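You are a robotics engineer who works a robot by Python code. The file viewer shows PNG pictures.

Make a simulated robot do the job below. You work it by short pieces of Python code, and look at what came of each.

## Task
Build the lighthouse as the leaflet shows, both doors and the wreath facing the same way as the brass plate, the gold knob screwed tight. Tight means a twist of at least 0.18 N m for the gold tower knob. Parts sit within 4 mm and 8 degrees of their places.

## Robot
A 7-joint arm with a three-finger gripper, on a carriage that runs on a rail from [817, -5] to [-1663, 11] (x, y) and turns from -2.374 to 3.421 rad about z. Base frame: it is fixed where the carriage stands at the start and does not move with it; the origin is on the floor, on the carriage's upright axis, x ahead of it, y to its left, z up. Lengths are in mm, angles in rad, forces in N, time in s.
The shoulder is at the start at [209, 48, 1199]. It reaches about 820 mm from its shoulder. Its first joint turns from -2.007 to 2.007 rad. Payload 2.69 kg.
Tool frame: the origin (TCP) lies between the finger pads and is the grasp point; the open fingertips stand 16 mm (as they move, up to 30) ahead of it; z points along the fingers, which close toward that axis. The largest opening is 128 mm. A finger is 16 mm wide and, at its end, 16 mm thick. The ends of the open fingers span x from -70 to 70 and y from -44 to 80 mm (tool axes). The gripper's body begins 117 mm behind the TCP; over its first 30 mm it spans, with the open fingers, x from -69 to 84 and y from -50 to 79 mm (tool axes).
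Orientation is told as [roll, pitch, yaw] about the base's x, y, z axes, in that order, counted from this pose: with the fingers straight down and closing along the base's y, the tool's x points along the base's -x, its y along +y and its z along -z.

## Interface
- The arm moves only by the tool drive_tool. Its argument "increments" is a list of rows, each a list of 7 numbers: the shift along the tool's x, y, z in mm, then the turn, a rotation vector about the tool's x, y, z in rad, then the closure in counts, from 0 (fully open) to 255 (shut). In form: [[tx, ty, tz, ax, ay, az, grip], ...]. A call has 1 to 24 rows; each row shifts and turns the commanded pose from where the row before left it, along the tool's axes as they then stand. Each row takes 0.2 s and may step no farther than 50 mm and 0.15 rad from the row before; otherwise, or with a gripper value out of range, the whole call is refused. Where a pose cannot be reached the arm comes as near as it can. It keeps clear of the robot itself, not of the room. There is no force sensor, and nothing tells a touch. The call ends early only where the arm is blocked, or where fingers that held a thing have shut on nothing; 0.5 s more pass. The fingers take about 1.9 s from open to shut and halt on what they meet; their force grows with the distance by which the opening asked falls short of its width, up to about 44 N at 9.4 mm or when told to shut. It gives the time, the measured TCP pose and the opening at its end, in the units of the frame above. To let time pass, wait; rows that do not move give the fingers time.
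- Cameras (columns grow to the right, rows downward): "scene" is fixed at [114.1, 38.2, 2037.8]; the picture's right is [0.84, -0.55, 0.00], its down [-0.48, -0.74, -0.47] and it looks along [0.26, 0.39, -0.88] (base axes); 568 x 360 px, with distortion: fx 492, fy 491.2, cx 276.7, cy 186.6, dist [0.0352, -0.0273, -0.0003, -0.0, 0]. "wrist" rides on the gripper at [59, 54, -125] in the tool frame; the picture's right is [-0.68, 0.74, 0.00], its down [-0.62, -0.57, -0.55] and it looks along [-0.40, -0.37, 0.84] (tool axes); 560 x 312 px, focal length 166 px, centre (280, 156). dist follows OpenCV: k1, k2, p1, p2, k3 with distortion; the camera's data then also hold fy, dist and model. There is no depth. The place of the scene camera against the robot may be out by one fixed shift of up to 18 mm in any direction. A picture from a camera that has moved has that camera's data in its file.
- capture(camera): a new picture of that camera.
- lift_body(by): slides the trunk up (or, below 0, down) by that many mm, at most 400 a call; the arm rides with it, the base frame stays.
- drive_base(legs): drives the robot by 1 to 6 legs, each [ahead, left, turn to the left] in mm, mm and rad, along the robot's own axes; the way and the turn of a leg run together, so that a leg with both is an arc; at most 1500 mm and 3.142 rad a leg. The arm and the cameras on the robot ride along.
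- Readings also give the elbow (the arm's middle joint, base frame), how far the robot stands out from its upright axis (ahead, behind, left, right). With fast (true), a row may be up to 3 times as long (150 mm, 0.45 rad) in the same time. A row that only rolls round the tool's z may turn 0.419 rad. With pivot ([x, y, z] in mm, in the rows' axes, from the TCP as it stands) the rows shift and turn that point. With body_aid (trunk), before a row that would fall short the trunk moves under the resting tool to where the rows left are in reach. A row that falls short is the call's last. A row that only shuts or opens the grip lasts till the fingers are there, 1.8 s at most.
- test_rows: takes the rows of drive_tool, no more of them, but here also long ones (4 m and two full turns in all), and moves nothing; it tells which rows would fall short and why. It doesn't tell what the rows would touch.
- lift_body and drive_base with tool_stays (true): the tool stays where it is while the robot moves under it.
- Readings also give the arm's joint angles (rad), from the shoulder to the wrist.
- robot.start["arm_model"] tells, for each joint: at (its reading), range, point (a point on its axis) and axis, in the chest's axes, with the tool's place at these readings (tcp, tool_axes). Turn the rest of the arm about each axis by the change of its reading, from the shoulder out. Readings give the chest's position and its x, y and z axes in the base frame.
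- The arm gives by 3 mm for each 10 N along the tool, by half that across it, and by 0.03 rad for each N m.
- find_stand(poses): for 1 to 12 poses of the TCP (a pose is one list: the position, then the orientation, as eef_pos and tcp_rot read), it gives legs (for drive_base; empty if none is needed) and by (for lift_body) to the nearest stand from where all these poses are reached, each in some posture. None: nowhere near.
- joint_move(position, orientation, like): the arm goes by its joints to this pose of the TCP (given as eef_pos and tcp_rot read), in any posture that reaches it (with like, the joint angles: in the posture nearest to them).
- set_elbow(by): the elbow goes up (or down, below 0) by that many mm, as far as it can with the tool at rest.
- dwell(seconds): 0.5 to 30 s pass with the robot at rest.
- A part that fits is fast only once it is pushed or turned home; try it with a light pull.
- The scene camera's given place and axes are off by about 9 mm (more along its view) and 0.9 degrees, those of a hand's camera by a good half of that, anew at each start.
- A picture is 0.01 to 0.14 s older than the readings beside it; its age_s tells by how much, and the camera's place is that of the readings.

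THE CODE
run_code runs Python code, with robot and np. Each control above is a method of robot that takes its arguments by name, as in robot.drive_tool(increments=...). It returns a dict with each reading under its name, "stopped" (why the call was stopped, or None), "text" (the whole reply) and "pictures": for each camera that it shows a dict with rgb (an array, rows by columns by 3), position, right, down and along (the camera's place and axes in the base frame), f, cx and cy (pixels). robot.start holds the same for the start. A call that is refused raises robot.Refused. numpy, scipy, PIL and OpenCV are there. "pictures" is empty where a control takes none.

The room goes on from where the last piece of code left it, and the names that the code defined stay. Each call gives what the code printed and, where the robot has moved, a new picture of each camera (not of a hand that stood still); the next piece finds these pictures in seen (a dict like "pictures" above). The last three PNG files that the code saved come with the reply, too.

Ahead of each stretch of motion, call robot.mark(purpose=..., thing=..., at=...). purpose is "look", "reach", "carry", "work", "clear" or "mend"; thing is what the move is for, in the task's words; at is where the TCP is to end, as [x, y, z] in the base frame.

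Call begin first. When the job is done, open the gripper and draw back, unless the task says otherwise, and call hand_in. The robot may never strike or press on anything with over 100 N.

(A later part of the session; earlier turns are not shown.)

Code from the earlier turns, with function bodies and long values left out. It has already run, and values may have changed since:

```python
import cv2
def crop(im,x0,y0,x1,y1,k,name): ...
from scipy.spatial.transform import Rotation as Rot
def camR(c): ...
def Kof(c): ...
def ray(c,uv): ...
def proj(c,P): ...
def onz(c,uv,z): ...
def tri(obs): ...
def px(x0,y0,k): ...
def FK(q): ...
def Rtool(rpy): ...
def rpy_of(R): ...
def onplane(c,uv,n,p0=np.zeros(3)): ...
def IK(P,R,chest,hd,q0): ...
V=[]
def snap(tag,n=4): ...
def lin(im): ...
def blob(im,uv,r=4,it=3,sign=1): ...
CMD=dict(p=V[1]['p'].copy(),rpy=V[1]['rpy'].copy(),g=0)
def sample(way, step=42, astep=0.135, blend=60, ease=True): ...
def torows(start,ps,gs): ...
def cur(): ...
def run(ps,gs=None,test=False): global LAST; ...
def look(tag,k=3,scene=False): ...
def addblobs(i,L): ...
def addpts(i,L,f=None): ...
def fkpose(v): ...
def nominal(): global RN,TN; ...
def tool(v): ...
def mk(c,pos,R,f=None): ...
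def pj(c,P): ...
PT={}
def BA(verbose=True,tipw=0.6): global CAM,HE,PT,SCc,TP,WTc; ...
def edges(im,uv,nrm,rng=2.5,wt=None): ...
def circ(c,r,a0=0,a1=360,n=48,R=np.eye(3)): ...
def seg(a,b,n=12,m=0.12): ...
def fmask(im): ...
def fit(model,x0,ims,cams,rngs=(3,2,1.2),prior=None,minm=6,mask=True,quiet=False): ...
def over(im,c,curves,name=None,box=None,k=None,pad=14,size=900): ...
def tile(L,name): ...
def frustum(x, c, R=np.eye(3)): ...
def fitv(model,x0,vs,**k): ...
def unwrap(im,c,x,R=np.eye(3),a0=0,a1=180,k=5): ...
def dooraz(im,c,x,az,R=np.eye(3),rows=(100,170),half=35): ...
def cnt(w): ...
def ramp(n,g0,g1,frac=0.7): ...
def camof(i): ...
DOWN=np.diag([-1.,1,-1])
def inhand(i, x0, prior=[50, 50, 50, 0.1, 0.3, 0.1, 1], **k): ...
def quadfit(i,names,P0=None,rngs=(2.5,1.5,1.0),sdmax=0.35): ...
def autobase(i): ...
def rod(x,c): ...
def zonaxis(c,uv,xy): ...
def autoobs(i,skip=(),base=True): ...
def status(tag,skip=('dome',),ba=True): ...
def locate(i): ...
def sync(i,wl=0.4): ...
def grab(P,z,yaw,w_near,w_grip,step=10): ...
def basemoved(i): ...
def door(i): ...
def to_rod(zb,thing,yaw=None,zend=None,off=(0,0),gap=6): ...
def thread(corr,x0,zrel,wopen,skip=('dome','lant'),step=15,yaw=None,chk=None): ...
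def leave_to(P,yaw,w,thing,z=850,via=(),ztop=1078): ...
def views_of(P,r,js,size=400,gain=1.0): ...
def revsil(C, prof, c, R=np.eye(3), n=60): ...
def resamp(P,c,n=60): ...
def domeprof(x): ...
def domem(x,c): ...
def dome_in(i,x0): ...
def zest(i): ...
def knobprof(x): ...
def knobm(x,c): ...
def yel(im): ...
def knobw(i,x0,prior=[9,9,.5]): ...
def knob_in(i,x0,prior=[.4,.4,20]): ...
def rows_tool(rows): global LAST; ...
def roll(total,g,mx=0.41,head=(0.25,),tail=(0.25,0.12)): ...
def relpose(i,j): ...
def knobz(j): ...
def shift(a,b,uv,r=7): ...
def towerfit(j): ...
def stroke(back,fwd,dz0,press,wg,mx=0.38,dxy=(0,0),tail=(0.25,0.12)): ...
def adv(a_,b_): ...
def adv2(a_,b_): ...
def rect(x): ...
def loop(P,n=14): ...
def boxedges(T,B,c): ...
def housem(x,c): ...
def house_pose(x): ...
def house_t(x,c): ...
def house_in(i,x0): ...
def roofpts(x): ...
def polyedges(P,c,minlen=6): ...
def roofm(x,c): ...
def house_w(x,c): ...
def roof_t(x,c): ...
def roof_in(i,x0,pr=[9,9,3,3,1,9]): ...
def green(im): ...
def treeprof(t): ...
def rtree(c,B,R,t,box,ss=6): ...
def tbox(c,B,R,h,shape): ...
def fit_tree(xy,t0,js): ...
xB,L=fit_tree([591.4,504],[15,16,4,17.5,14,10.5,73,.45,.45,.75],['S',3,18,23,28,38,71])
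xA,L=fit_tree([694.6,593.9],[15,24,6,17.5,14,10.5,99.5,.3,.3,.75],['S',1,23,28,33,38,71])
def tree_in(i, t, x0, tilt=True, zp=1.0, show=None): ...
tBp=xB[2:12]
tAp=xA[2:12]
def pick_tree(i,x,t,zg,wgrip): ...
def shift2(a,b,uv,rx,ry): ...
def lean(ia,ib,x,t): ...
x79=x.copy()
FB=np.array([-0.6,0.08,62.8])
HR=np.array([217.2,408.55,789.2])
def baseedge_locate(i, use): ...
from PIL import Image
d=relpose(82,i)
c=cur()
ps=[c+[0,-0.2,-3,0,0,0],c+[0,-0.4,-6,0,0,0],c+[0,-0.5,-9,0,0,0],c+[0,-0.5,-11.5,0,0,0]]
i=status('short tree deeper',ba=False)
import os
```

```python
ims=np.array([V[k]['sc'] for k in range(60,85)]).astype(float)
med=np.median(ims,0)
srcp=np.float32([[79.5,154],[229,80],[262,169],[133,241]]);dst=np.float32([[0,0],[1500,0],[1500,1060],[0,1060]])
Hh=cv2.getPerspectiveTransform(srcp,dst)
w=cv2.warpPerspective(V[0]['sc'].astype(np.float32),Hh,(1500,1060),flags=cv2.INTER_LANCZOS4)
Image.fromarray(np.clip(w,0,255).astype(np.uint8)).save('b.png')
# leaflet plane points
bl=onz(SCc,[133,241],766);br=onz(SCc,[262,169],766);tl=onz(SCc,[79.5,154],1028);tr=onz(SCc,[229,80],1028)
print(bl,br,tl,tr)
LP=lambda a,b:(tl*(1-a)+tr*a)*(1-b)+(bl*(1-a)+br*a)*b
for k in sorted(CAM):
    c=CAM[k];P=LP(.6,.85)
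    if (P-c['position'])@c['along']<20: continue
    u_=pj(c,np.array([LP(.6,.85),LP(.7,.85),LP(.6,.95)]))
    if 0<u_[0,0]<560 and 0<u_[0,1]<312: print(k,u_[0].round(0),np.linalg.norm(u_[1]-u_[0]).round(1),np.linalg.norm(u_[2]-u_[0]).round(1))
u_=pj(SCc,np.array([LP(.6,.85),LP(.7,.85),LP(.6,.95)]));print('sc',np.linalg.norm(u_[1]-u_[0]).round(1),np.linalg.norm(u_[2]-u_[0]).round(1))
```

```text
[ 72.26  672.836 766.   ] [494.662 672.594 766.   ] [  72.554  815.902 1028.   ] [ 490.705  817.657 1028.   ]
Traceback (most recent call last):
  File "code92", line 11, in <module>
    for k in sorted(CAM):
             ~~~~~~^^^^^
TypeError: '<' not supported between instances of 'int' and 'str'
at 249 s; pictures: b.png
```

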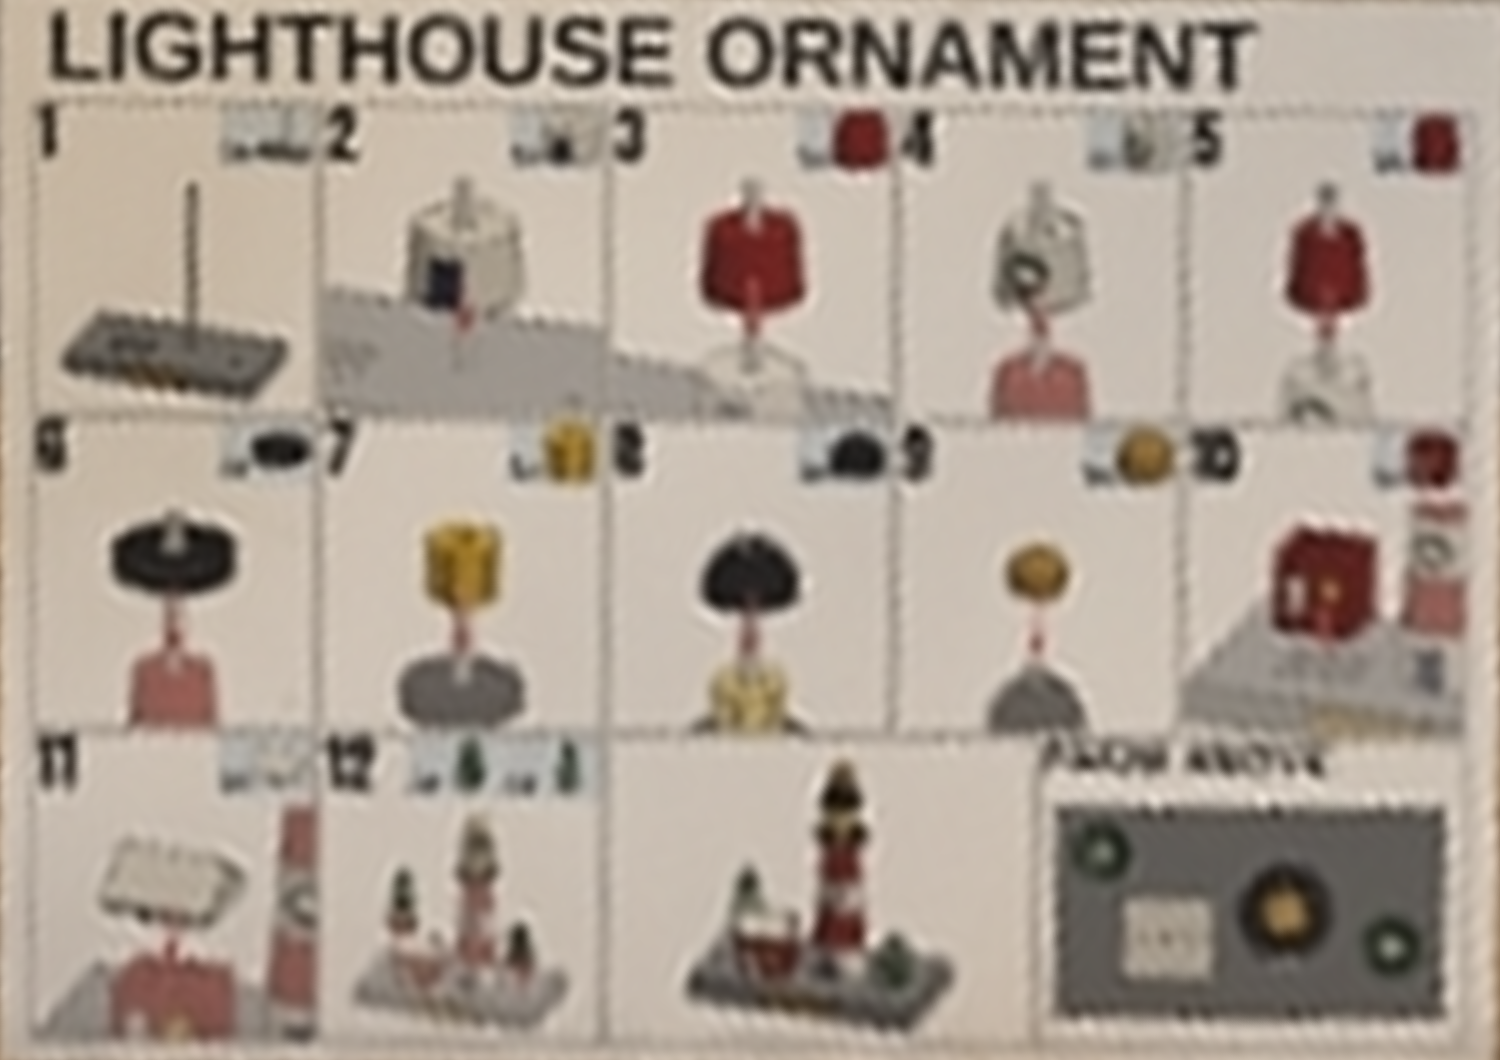

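```python
res=[]
for k in [k for k in CAM if isinstance(k,int)]:
    c=CAM[k];P=LP(.58,.88)
    if (P-c['position'])@c['along']<20: continue
    u_=pj(c,np.array([LP(.58,.88),LP(.68,.88),LP(.58,.98)]))
    if 0<u_[0,0]<560 and 0<u_[0,1]<312: res.append((k,u_[0].round(0),np.linalg.norm(u_[1]-u_[0]).round(1),np.linalg.norm(u_[2]-u_[0]).round(1)))
for r_ in res: print(r_)
u_=pj(SCc,np.array([LP(.6,.85),LP(.7,.85),LP(.6,.95)]));print('sc',np.linalg.norm(u_[1]-u_[0]).round(1),np.linalg.norm(u_[2]-u_[0]).round(1))
```

```text
(8, array([277., 175.]), np.float64(13.0), np.float64(8.6))
(9, array([219., 175.]), np.float64(14.3), np.float64(9.3))
(10, array([218., 179.]), np.float64(14.7), np.float64(9.7))
(11, array([202., 213.]), np.float64(18.6), np.float64(13.4))
(12, array([197., 225.]), np.float64(19.9), np.float64(14.7))
(13, array([301., 208.]), np.float64(27.2), np.float64(18.9))
(14, array([307., 224.]), np.float64(30.2), np.float64(21.8))
(15, array([220., 174.]), np.float64(14.2), np.float64(9.2))
(16, array([219., 177.]), np.float64(14.5), np.float64(9.5))
(17, array([197., 225.]), np.float64(20.0), np.float64(14.7))
(20, array([292., 188.]), np.float64(11.9), np.float64(8.8))
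(21, array([294., 192.]), np.float64(12.1), np.float64(9.1))
(22, array([205., 221.]), np.float64(18.8), np.float64(13.9))
(23, array([521., 111.]), np.float64(49.5), np.float64(30.4))
(25, array([264., 189.]), np.float64(12.3), np.float64(8.8))
(26, array([264., 192.]), np.float64(12.6), np.float64(9.1))
(27, array([261., 219.]), np.float64(14.8), np.float64(11.7))
(28, array([465., 226.]), np.float64(31.3), np.float64(23.8))
(29, array([485., 247.]), np.float64(35.2), np.float64(27.9))
(30, array([264., 192.]), np.float64(12.6), np.float64(9.1))
(31, array([263., 195.]), np.float64(12.9), np.float64(9.4))
(32, array([262., 213.]), np.float64(14.2), np.float64(11.0))
(33, array([513., 111.]), np.float64(46.1), np.float64(29.4))
(35, array([239., 185.]), np.float64(13.5), np.float64(9.3))
(36, array([238., 189.]), np.float64(13.7), np.float64(9.6))
(37, array([234., 203.]), np.float64(15.0), np.float64(10.8))
(38, array([414., 186.]), np.float64(34.9), np.float64(23.8))
(39, array([433., 204.]), np.float64(40.7), np.float64(29.1))
(40, array([238., 187.]), np.float64(13.5), np.float64(9.3))
(41, array([239., 190.]), np.float64(13.8), np.float64(9.6))
(42, array([237., 195.]), np.float64(14.4), np.float64(10.1))
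(43, array([261., 255.]), np.float64(18.0), np.float64(17.8))
(44, array([260., 277.]), np.float64(19.4), np.float64(21.0))
(61, array([331., 188.]), np.float64(12.5), np.float64(10.0))
(64, array([154., 218.]), np.float64(28.4), np.float64(20.2))
(65, array([141., 236.]), np.float64(31.8), np.float64(23.5))
(66, array([141., 236.]), np.float64(31.8), np.float64(23.5))
(67, array([280., 269.]), np.float64(13.5), np.float64(14.3))
(68, array([282., 275.]), np.float64(13.7), np.float64(14.8))
(69, array([282., 278.]), np.float64(13.9), np.float64(15.1))
(70, array([282., 279.]), np.float64(13.8), np.float64(15.1))
(74, array([279., 267.]), np.float64(13.3), np.float64(13.9))
(75, array([280., 270.]), np.float64(13.5), np.float64(14.3))
(76, array([280., 273.]), np.float64(13.6), np.float64(14.5))
(77, array([280., 273.]), np.float64(13.6), np.float64(14.5))
(78, array([426., 212.]), np.float64(22.4), np.float64(17.2))
(79, array([448., 239.]), np.float64(25.6), np.float64(21.2))
(80, array([449., 239.]), np.float64(25.7), np.float64(21.2))
(81, array([267., 242.]), np.float64(18.4), np.float64(14.1))
sc 14.6 8.7
at 249 s; pictures: none, as the robot has not moved
```

```python
def rectl(k,a0,a1,b0,b1,s=6):
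    W_=int(420*(a1-a0)*s);H_=int(297*(b1-b0)*s)
    srcp=pj(CAM[k],np.array([LP(a0,b0),LP(a1,b0),LP(a1,b1),LP(a0,b1)])).astype(np.float32)
    Hh=cv2.getPerspectiveTransform(srcp,np.float32([[0,0],[W_,0],[W_,H_],[0,H_]]))
    return np.clip(cv2.warpPerspective(V[k]['w']['rgb'].astype(np.float32),Hh,(W_,H_),flags=cv2.INTER_CUBIC),0,255).astype(np.uint8)
Image.fromarray(np.vstack([rectl(k,.18,.74,.66,1.02) for k in (23,33)])).save('a.png')
Image.fromarray(np.vstack([rectl(k,.18,.74,.66,1.02) for k in (39,65)])).save('b.png')
```

```text
at 249 s; pictures: a.png, b.png
```

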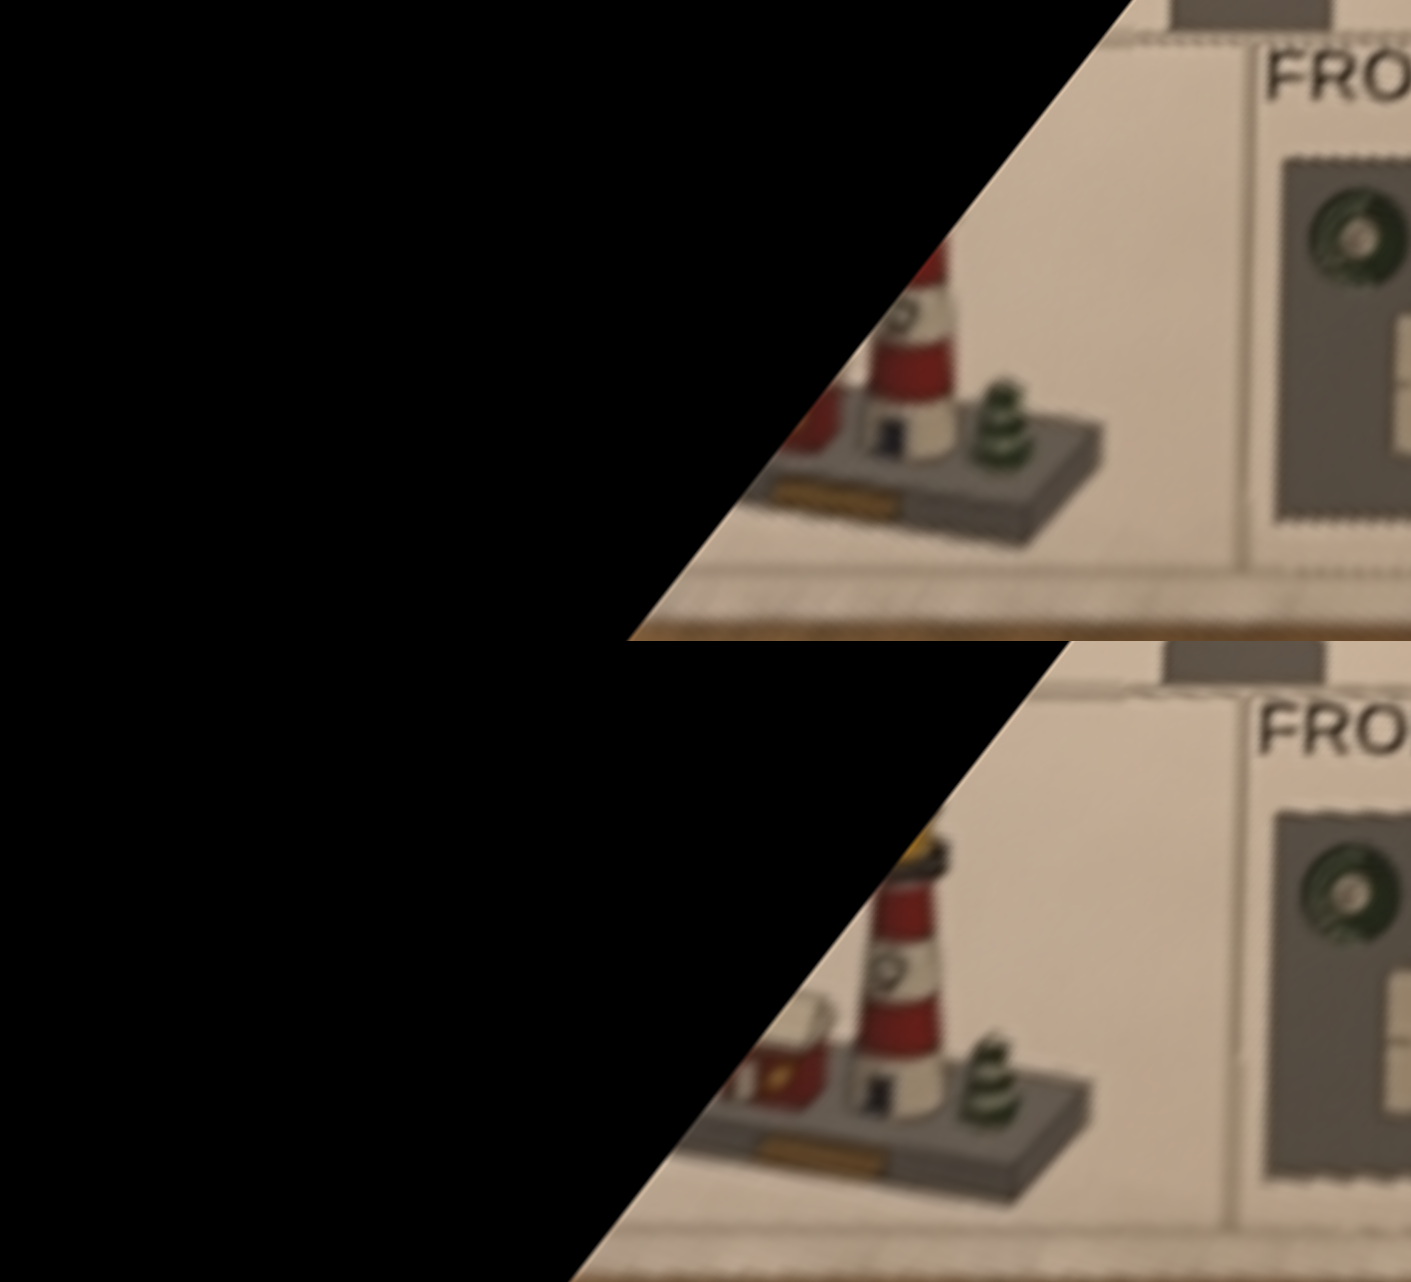

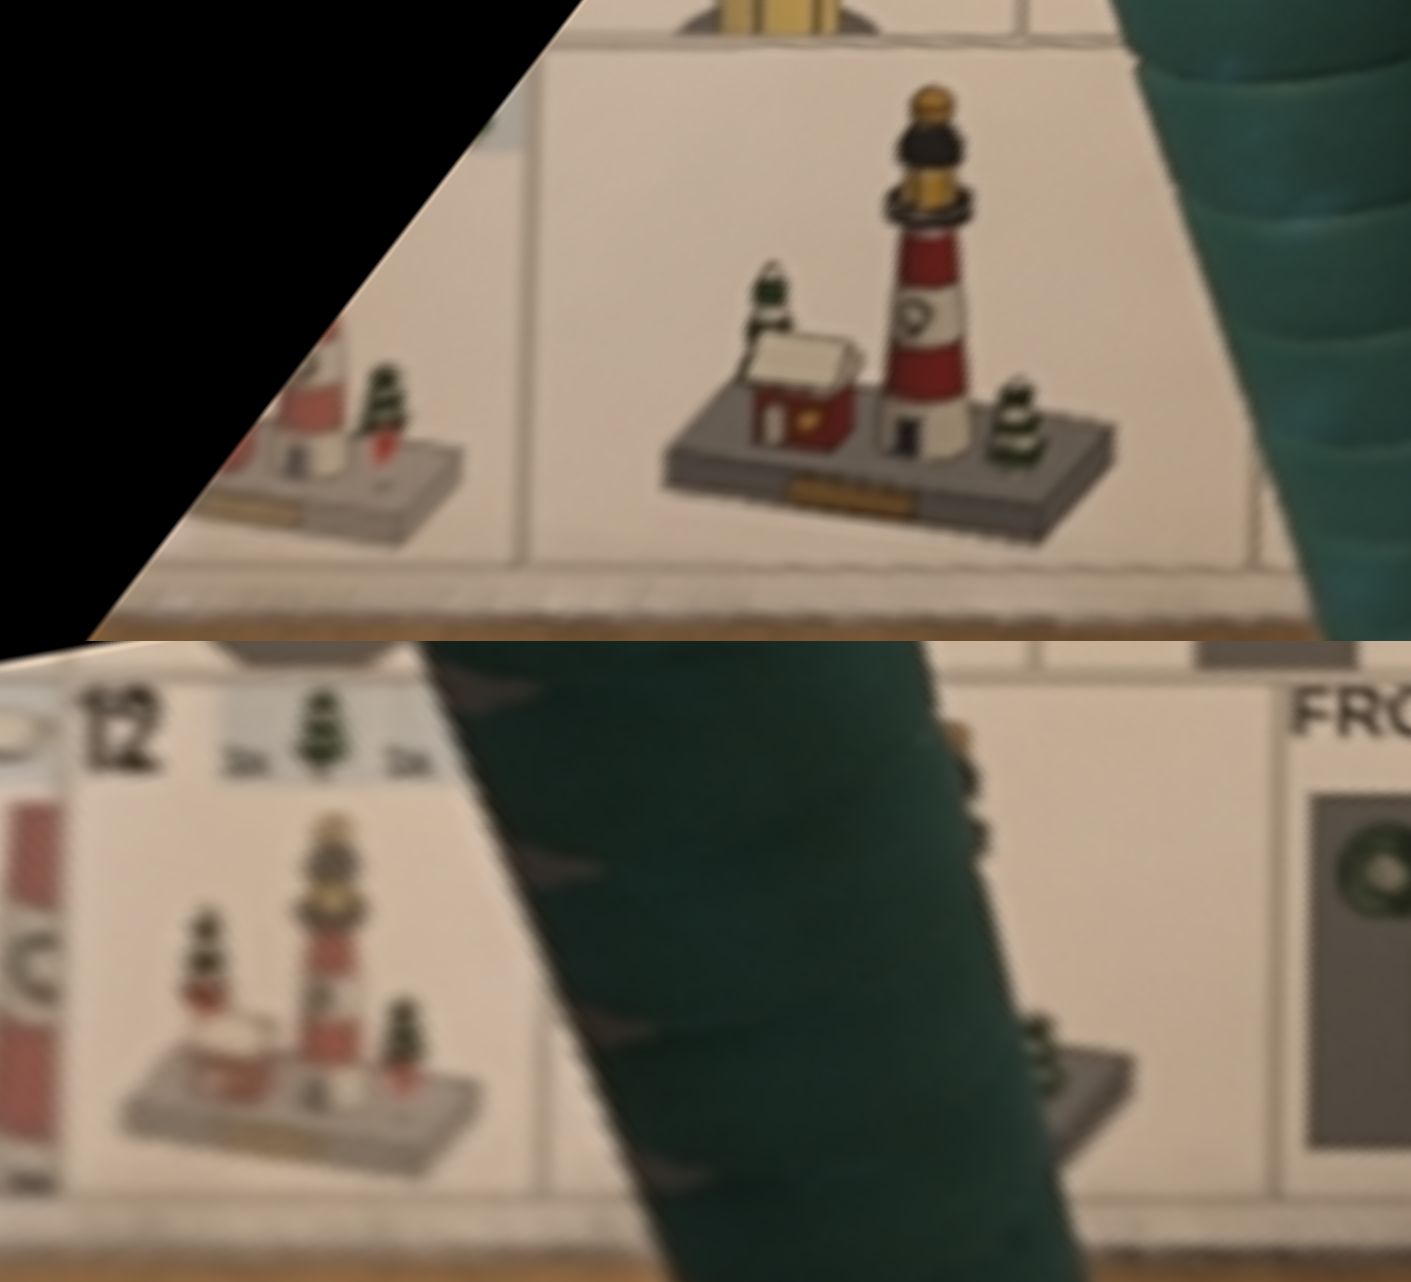

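```python
Z=rectl(39,.43,.64,.69,.99,s=14)
Z=np.clip(255*(Z/200.)**0.75,0,255).astype(np.uint8)
o=Z.copy()
for x_ in range(0,o.shape[1],100):
    cv2.line(o,(x_,0),(x_,12),(0,0,255),1);cv2.putText(o,str(x_),(x_+2,25),0,.5,(0,0,255))
for y_ in range(0,o.shape[0],100):
    cv2.line(o,(0,y_),(12,y_),(0,0,255),1);cv2.putText(o,str(y_),(14,y_+5),0,.5,(0,0,255))
Image.fromarray(o).save('a.png');print(o.shape)
```

```text
(1247, 1234, 3)
at 249 s; pictures: a.png
```

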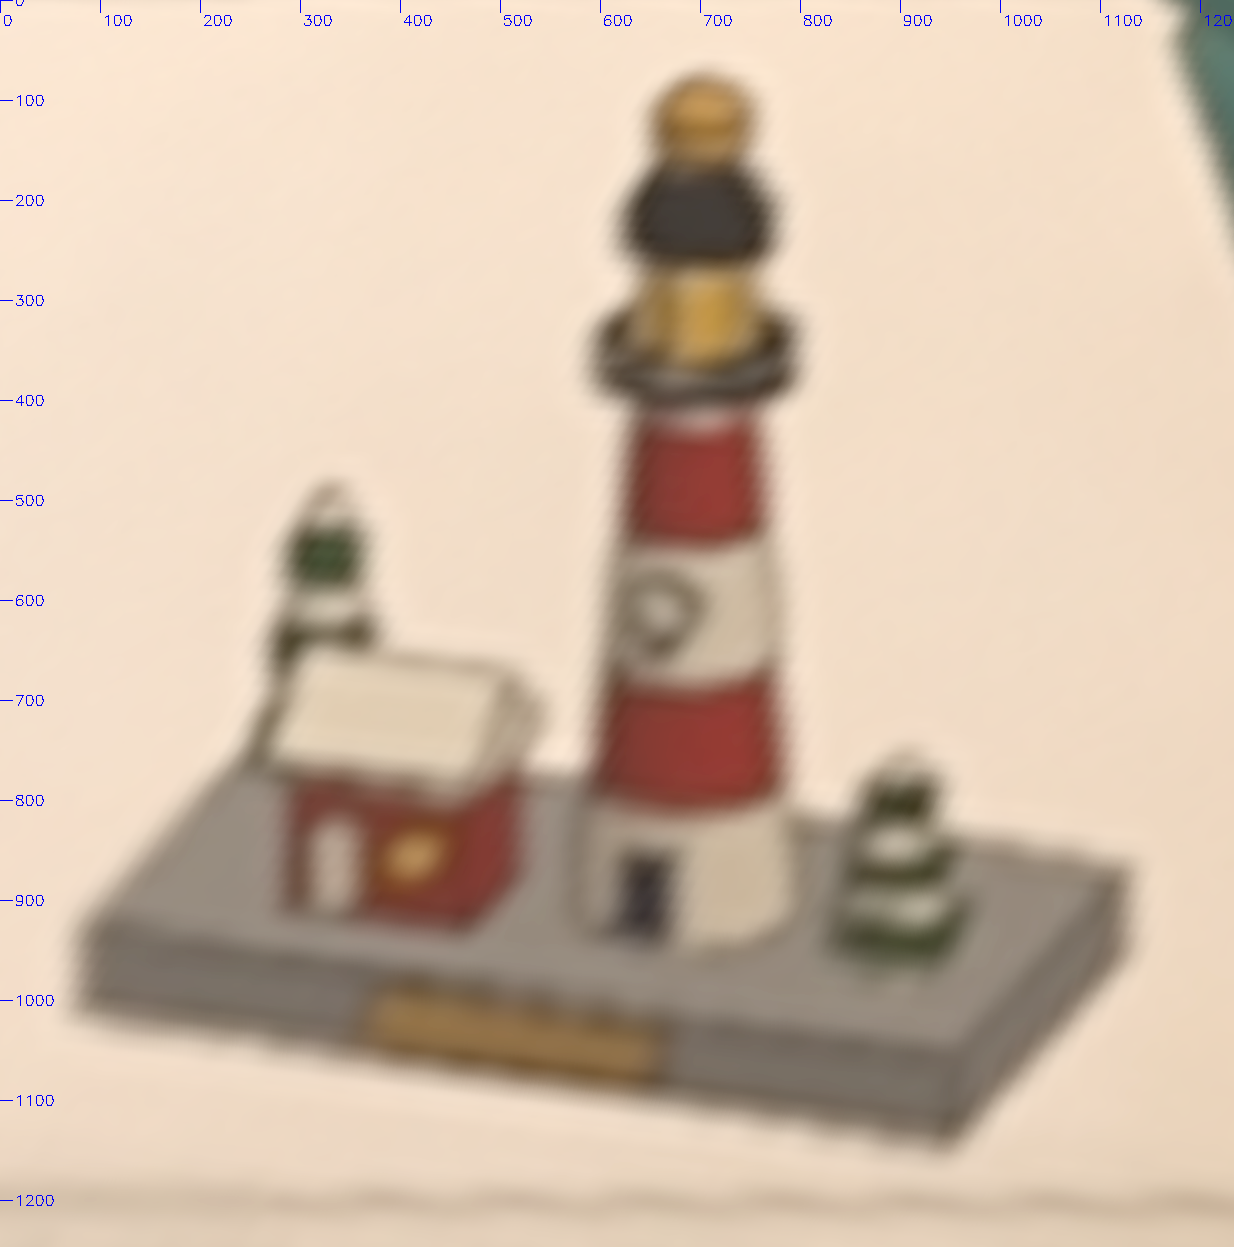

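```python
Pw=np.array([[9.2,364.5,789.2],[9.2,364.5,764],[249.1,363.3,789.2],[249.1,363.3,764],[250,493.5,789.2],[250,493.5,764],[151,429.1,1022]])
U=np.array([[83,928],[79,1015],[955,1055],[950,1148],[1131,868],[1128,957],[705,75]])
Aff=np.linalg.lstsq(np.c_[Pw,np.ones(7)],U,rcond=None)[0];pa=lambda P:np.c_[np.atleast_2d(P),np.ones(len(np.atleast_2d(P)))]@Aff
print(pa(Pw)-U,Aff)
for nm,Hc,v_,t in (('short',HR,752,tBp),('tall',PT['hL'],485,tAp)):
    u0=pa(Hc)[0];h=(v_-u0[1])/Aff[2,1];print(nm,u0,'tip above plate',h,'depth',t[6]-h)
o=Z.copy()
for Hc,t in ((HR,tBp),(PT['hL'],tAp)):
    for k in range(3):
        for p in pa(circ(Hc+[0,0,-12+t[0]+k*t[1]],t[3+k],n=24)): cv2.circle(o,(int(p[0]),int(p[1])),2,(0,255,255),-1)
    p=pa(Hc+[0,0,t[6]-12])[0];cv2.circle(o,(int(p[0]),int(p[1])),3,(0,0,255),-1)
Image.fromarray(o).save('a.png')
```

```text
[[-0.922 -1.607]
 [ 0.813  1.575]
 [-1.379  1.406]
 [ 1.356 -1.413]
 [-0.435 -0.611]
 [ 0.3    0.571]
 [ 0.267  0.079]] [[   3.64     0.535]
 [   1.334   -1.455]
 [   0.09    -3.579]
 [-508.535 4276.245]]
short [897.874 973.491] tip above plate 61.89256623986236 depth 12.154316165424177
tall [320.467 794.455] tip above plate 86.472673450431 depth 12.969476074463415
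at 249 s; pictures: a.png
```

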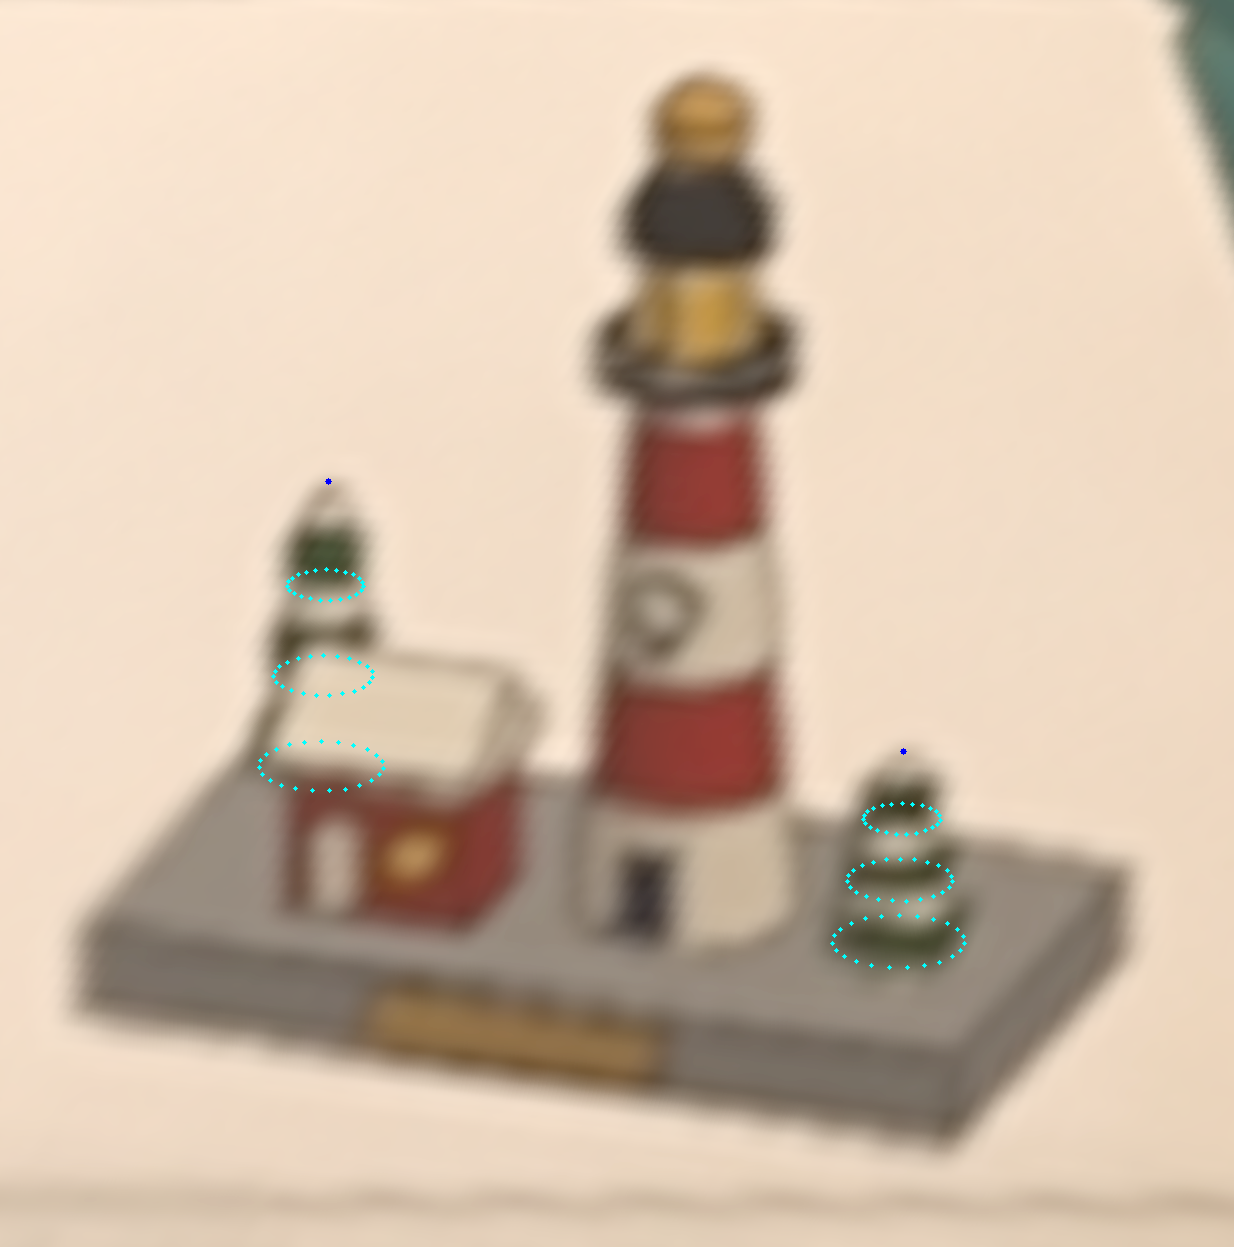

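```python
f0,k0=lean(79,84,x79,tBp)
ax=TP[84][1]@np.array([k0[0],k0[1],-1.]);print('tree axis world',ax,np.degrees(np.hypot(*ax[:2])))
x=tree_in(84,tBp,[*FB,0,0],zp=.5)
ax=TP[84][1]@(Rot.from_rotvec(np.radians([x[3],x[4],0])).as_matrix()@DOWN)[:,2];print(ax,np.degrees(np.hypot(*ax[:2])))
print(V[78]['cmd'],V[78]['q'],V[78]['p'],TP[78][0],xA,xB)
```

```text
h 20.9 [279. 115.] [ 0.34 -1.55] mm [0.96 1.34]
 h 35.5 [280. 123.] [ 0.95 -1.4 ] mm [0.43 1.61]
 h 52.6 [280. 135.] [ 0.88 -1.59] mm [0.62 1.6 ]
 h 67.2 [280. 154.] [ 0.97 -1.19] mm [0.33 1.39]
 foot [0.762 0.364] lean deg [-0.476 -0.157]
tree axis world [ 0.038 -0.029  0.999] 2.712828679985714
tree foot [-0.19  0.36 62.66  0.27 -1.06] sd [0.24 0.28 0.43 0.31 0.28] rms 0.139
[ 0.057 -0.008  0.998] 3.270391220355857
[591.352 503.623 876.      0.      0.      2.314] [-0.501  0.574  0.489  1.798 -0.274  1.    -1.611] [590.8 505.9 875.8] [590.376 506.103 876.443] [695.837 594.174  19.873  25.309   9.211  16.035  12.781   9.79   99.442   0.046   0.144   0.657   0.045  -0.021  -0.063  -0.141  -0.391   0.633
  -0.25   -0.123   0.894   0.057  -0.321  -0.191  -0.145   0.038] [591.352 503.623  20.943  17.129   7.319  16.98   13.566   9.926  74.047   0.424   0.489   0.65    0.031  -0.013  -0.068  -0.389   0.866  -0.655
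   0.199  -0.176   0.058  -0.214   0.315  -0.603  -0.031  -0.217]
at 249 s; pictures: none, as the robot has not moved
```

```python
robot.mark(purpose='clear',thing='short tree',at=[225,407,910])
c=cur()
run([c+[0,0,3,0,0,0],c+[0,0,4.7,0,0,0],c+[0,0,4.7,0,0,0],c+[0,0,4.7,0,0,0]],[CMD['g'],CMD['g'],cnt(33),cnt(46)])
i=status('short tree released',ba=False)
print('zest',zest(i))
baseedge_locate(i,[('b2','b3'),('b1','b2')])
x=tree_in(i,tBp,[FB[0],FB[1],zest(i)-777.2,0,0],zp=1.5,show='b.png')
ax=TP[i][1]@(Rot.from_rotvec(np.radians([x[3],x[4],0])).as_matrix()@DOWN)[:,2];print(ax,np.degrees(np.hypot(*ax[:2])),'foot',TP[i][0]+TP[i][1]@x[:3])
c=cur();yawA=np.radians(90)
way=[c,c+[2,-0.6,68,0,0,0],[310,405,945,0,0,c[5]-0.25],[696.5,592,945,0,0,yawA],[696.5,592,903,0,0,yawA]]
ps=sample(way,step=44,astep=0.14,blend=[18,40,30]);print(len(ps));print(ps.round(2));run(ps,test=True)
```

```text
view 85 short tree released [218.8 408.9 840.6] [-0.049 -0.005 -2.041] grip 46.4 q [-0.956  0.054  0.227  2.487 -0.026  0.459 -2.498] t 250.7
   read-cmd [-1.321  0.225  0.966] [-0.004  0.003  0.001] chest [349.8, -2.9, 1044.8]
zest 840.3195257911555
fit [-0.33  0.55  0.04  0.01 -0.02  1.72] sd [0.08 0.12 0.21 0.4  0.4  0.97] n 102 mad 0.1
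edge-located [219.197 409.354 840.32 ] [-0.048 -0.005 -2.039]
tree foot [ 0.23  1.76 63.28 -2.65  0.78] sd [0.23 0.22 0.67 0.29 0.3 ] rms 0.134
[-0.002 -0.008  1.   ] 0.4818695049144148 foot [218.013 409.832 777.027]
24
[[220.62 408.53 856.45  -0.04  -0.01   4.24]
 [221.61 408.23 890.08  -0.04  -0.01   4.24]
 [248.09 407.17 918.67  -0.03  -0.01   4.17]
 [286.91 406.46 934.65  -0.01  -0.     4.05]
 [318.63 411.91 942.76  -0.    -0.     3.92]
 [342.83 420.93 944.97  -0.    -0.     3.79]
 [364.24 431.24 945.     0.     0.     3.65]
 [385.61 441.58 945.     0.     0.     3.52]
 [406.98 451.92 945.     0.     0.     3.38]
 [428.35 462.26 945.     0.     0.     3.25]
 [449.72 472.6  945.     0.     0.     3.12]
 [471.09 482.94 945.     0.     0.     2.98]
 [492.46 493.28 945.     0.     0.     2.85]
 [513.83 503.62 945.     0.     0.     2.71]
 [535.2  513.96 945.     0.     0.     2.58]
 [556.57 524.3  945.     0.     0.     2.45]
 [577.94 534.64 945.     0.     0.     2.31]
 [599.31 544.98 945.     0.     0.     2.18]
 [620.68 555.32 945.     0.     0.     2.05]
 [642.05 565.66 945.     0.     0.     1.91]
 [663.42 575.99 945.     0.     0.     1.78]
 [684.79 586.33 942.55   0.     0.     1.64]
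 [696.5  592.   919.82   0.     0.     1.57]
 [696.5  592.   903.     0.     0.     1.57]]
24 every row is in reach
at 251 s; pictures: scene, wrist, a.png, b.png
```

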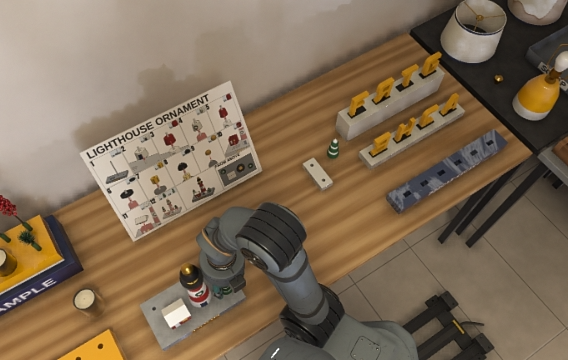

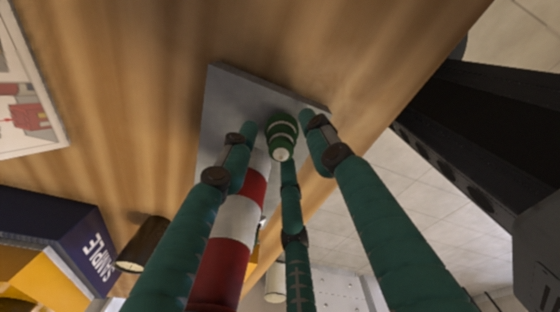

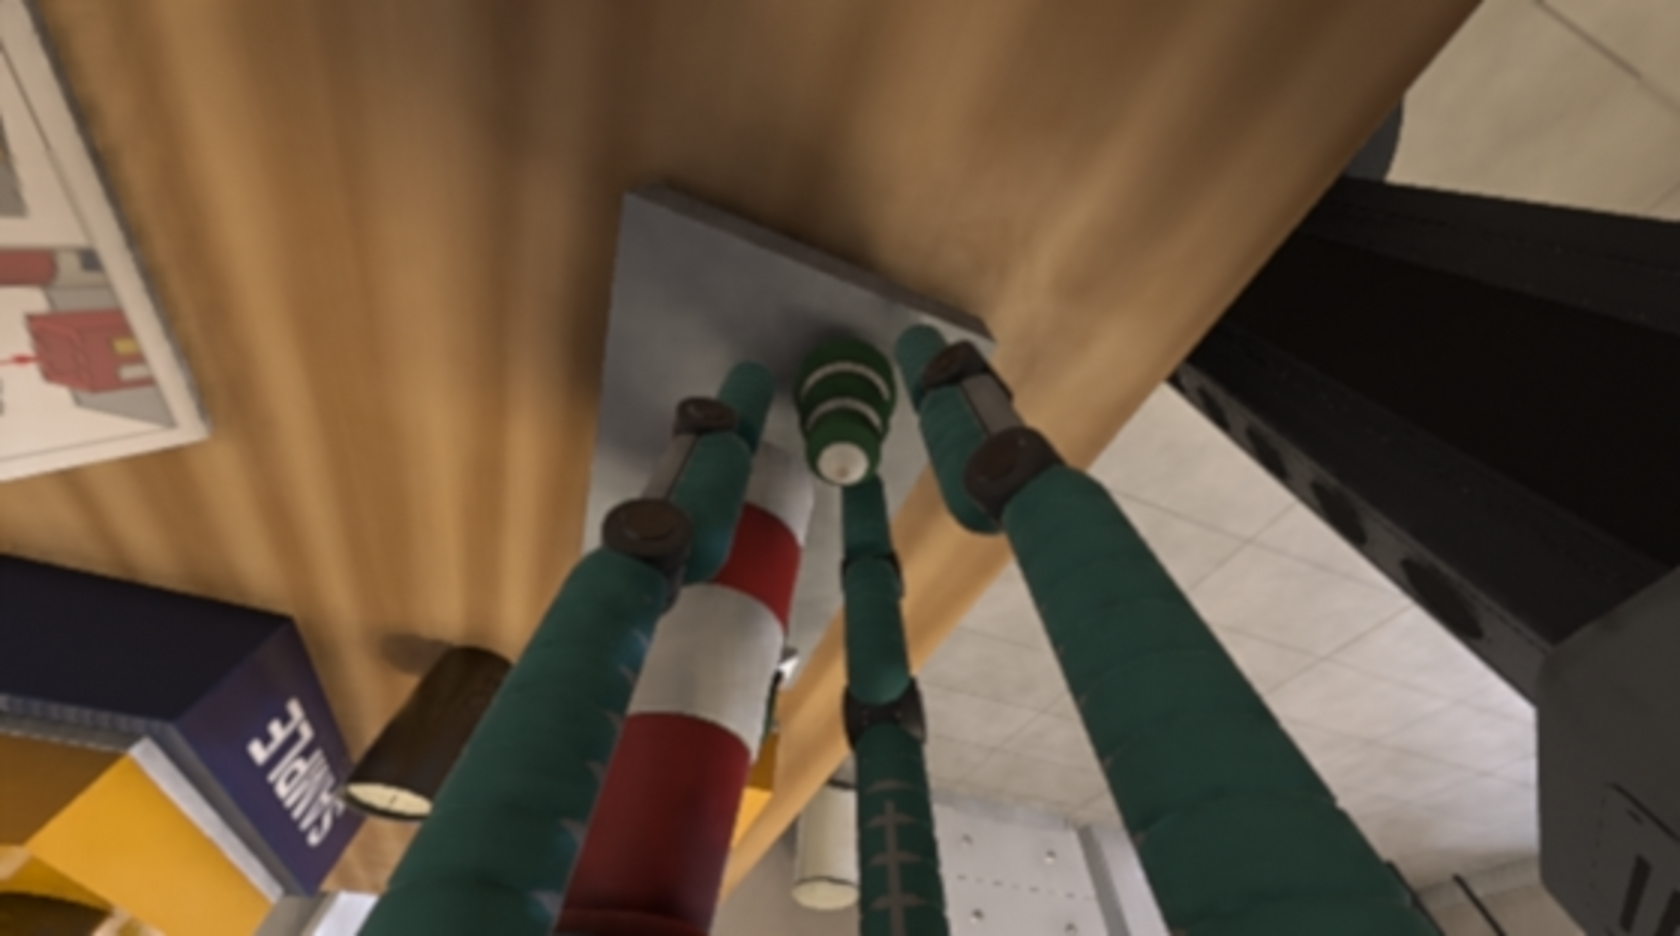

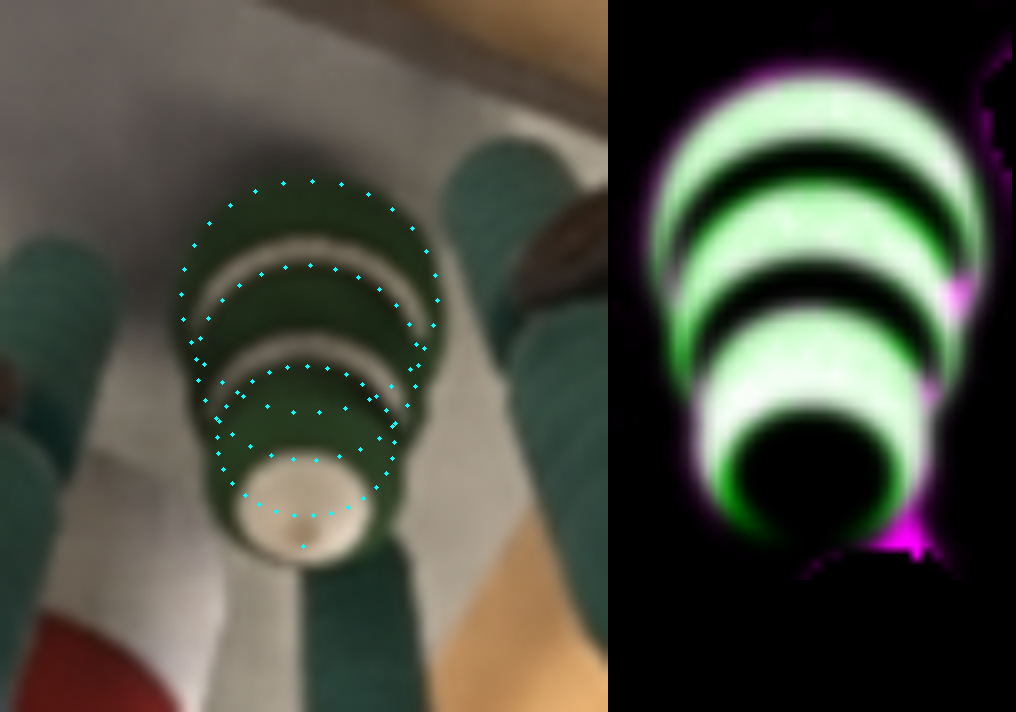

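```python
c=cur();uu=np.array([.955,-.297,0,0,0,0]);ez=np.array([0,0,1.,0,0,0])
first=[c+1.5*uu+9*ez,c+3.5*uu+30*ez,c+8*uu+60*ez]
mid=[[250,405,924,-0.03,-0.005,4.16],[286,406,938,-0.012,0,4.03]]
lin_=np.linspace([318,413,944,0,0,3.888],[684,586,942,0,0,1.66],17)
ps=np.vstack([first,mid,lin_,[[695.5,591.5,920,0,0,yawA],[696.5,592,903,0,0,yawA]]])
print(len(ps),np.linalg.norm(np.diff(ps[:,:3],axis=0),axis=1).max(),np.abs(np.diff(ps[:,5])).max())
robot.mark(purpose='reach',thing='tall tree',at=[696,593,835])
gs=[cnt(46)]*4+ramp(20,cnt(46),cnt(54),0.4)
run(ps,gs)
i=status('over tall tree',ba=False);print(zest(i))
x=tree_in(i,tAp,[0,0,zest(i)-764,0,0],tilt=False,zp=.3,show='b.png')
```

```text
24 38.63935817272331 0.14200000000000035
view 86 over tall tree [697.5 590.2 903.8] [-0.005  0.002  1.572] grip 53.2 q [-0.279  0.368  0.878  0.915 -0.483  1.611 -1.098] t 256.0
   read-cmd [ 1.  -1.8  0.8] [-0.005  0.002  0.001] chest [349.8, -2.9, 1044.5]
904.798138076931
tree foot [ -3.69   0.39 140.98   0.05  -0.04] sd [0.16 0.15 0.29 0.09 0.09] rms 0.107
at 256 s; pictures: scene, wrist, a.png, b.png
```

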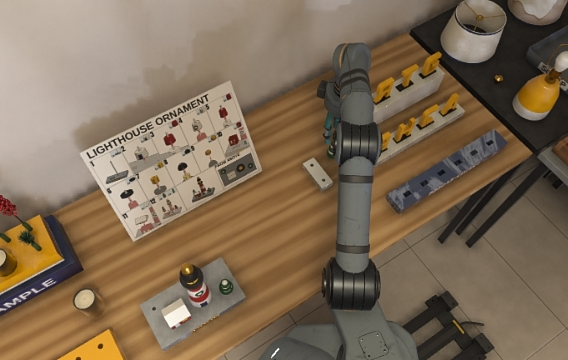

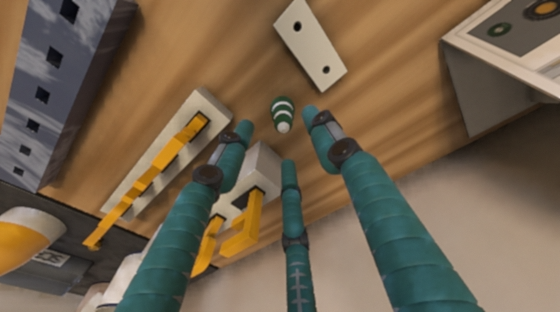

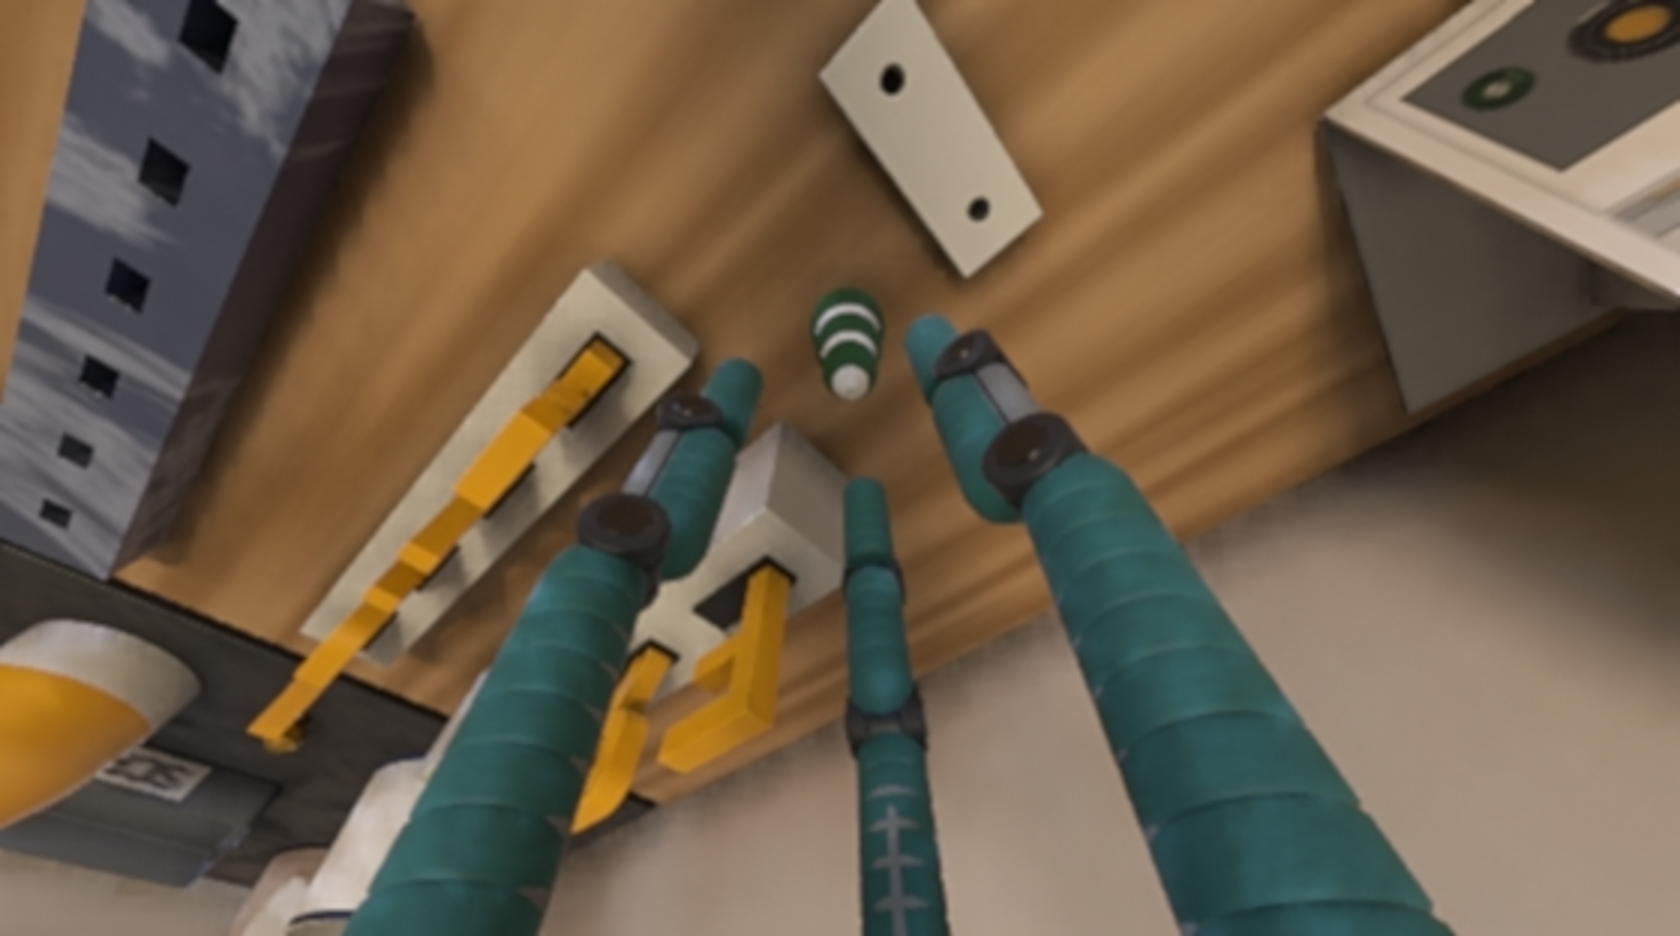

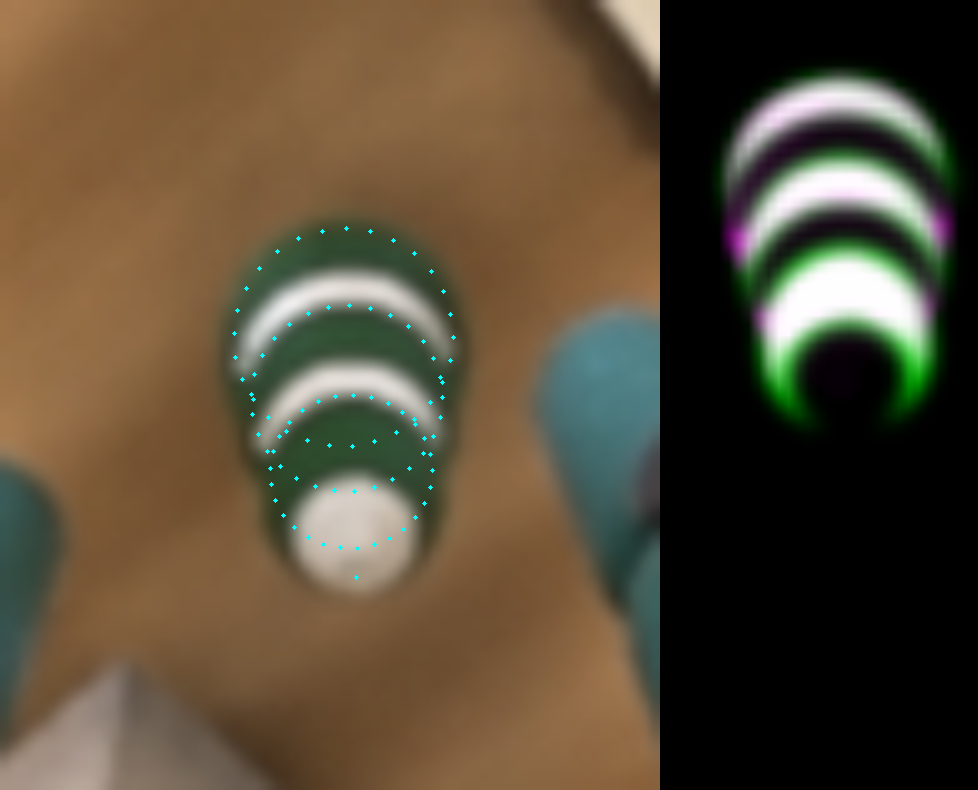

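```python
i,x87,x88=pick_tree(86,x,tAp,834,21)
print(zest(i))
if x88 is not None: fA,kA=lean(i-1,i,x87,tAp)
```

```text
view 87 around tree [695.8 594.9 832.5] [-0.005  0.002  1.574] grip 53.2 q [-0.38   0.494  0.99   0.99  -0.393  1.372 -1.031] t 258.3
   read-cmd [-0.385 -0.054  0.298] [-0.005  0.002  0.003] chest [348.7, -2.2, 1045.8]
tree foot [-0.34  0.2  68.78 -0.01  0.05] sd [0.13 0.13 0.26 0.09 0.09] rms 0.085
view 88 tree gripped [697.7 595.6 835.4] [-0.007  0.002  1.574] grip 28.3 q [-0.379  0.49   0.986  0.986 -0.396  1.379 -1.033] t 259.8
   read-cmd [1.713 0.304 2.022] [-0.007  0.002  0.003] chest [348.8, -2.2, 1045.8]
tree foot [ 0.44  0.44 70.77  0.08  0.06] sd [0.22 0.28 0.45 0.23 0.21] rms 0.075
835.3100166113528
 h 19.9 [281. 113.] [-0.37 -1.28] mm [1.28 0.64]
 h 41.4 [281. 123.] [-0.3 -1.6] mm [1.38 0.87]
 h 66.7 [281. 139.] [-0.41 -2.05] mm [1.64 1.02]
 h 88.2 [282. 164.] [-0.32 -2.6 ] mm [1.96 1.44]
 foot [0.606 0.548] lean deg [0.638 0.68 ]
at 260 s; pictures: scene, wrist, b.png, a.png
```

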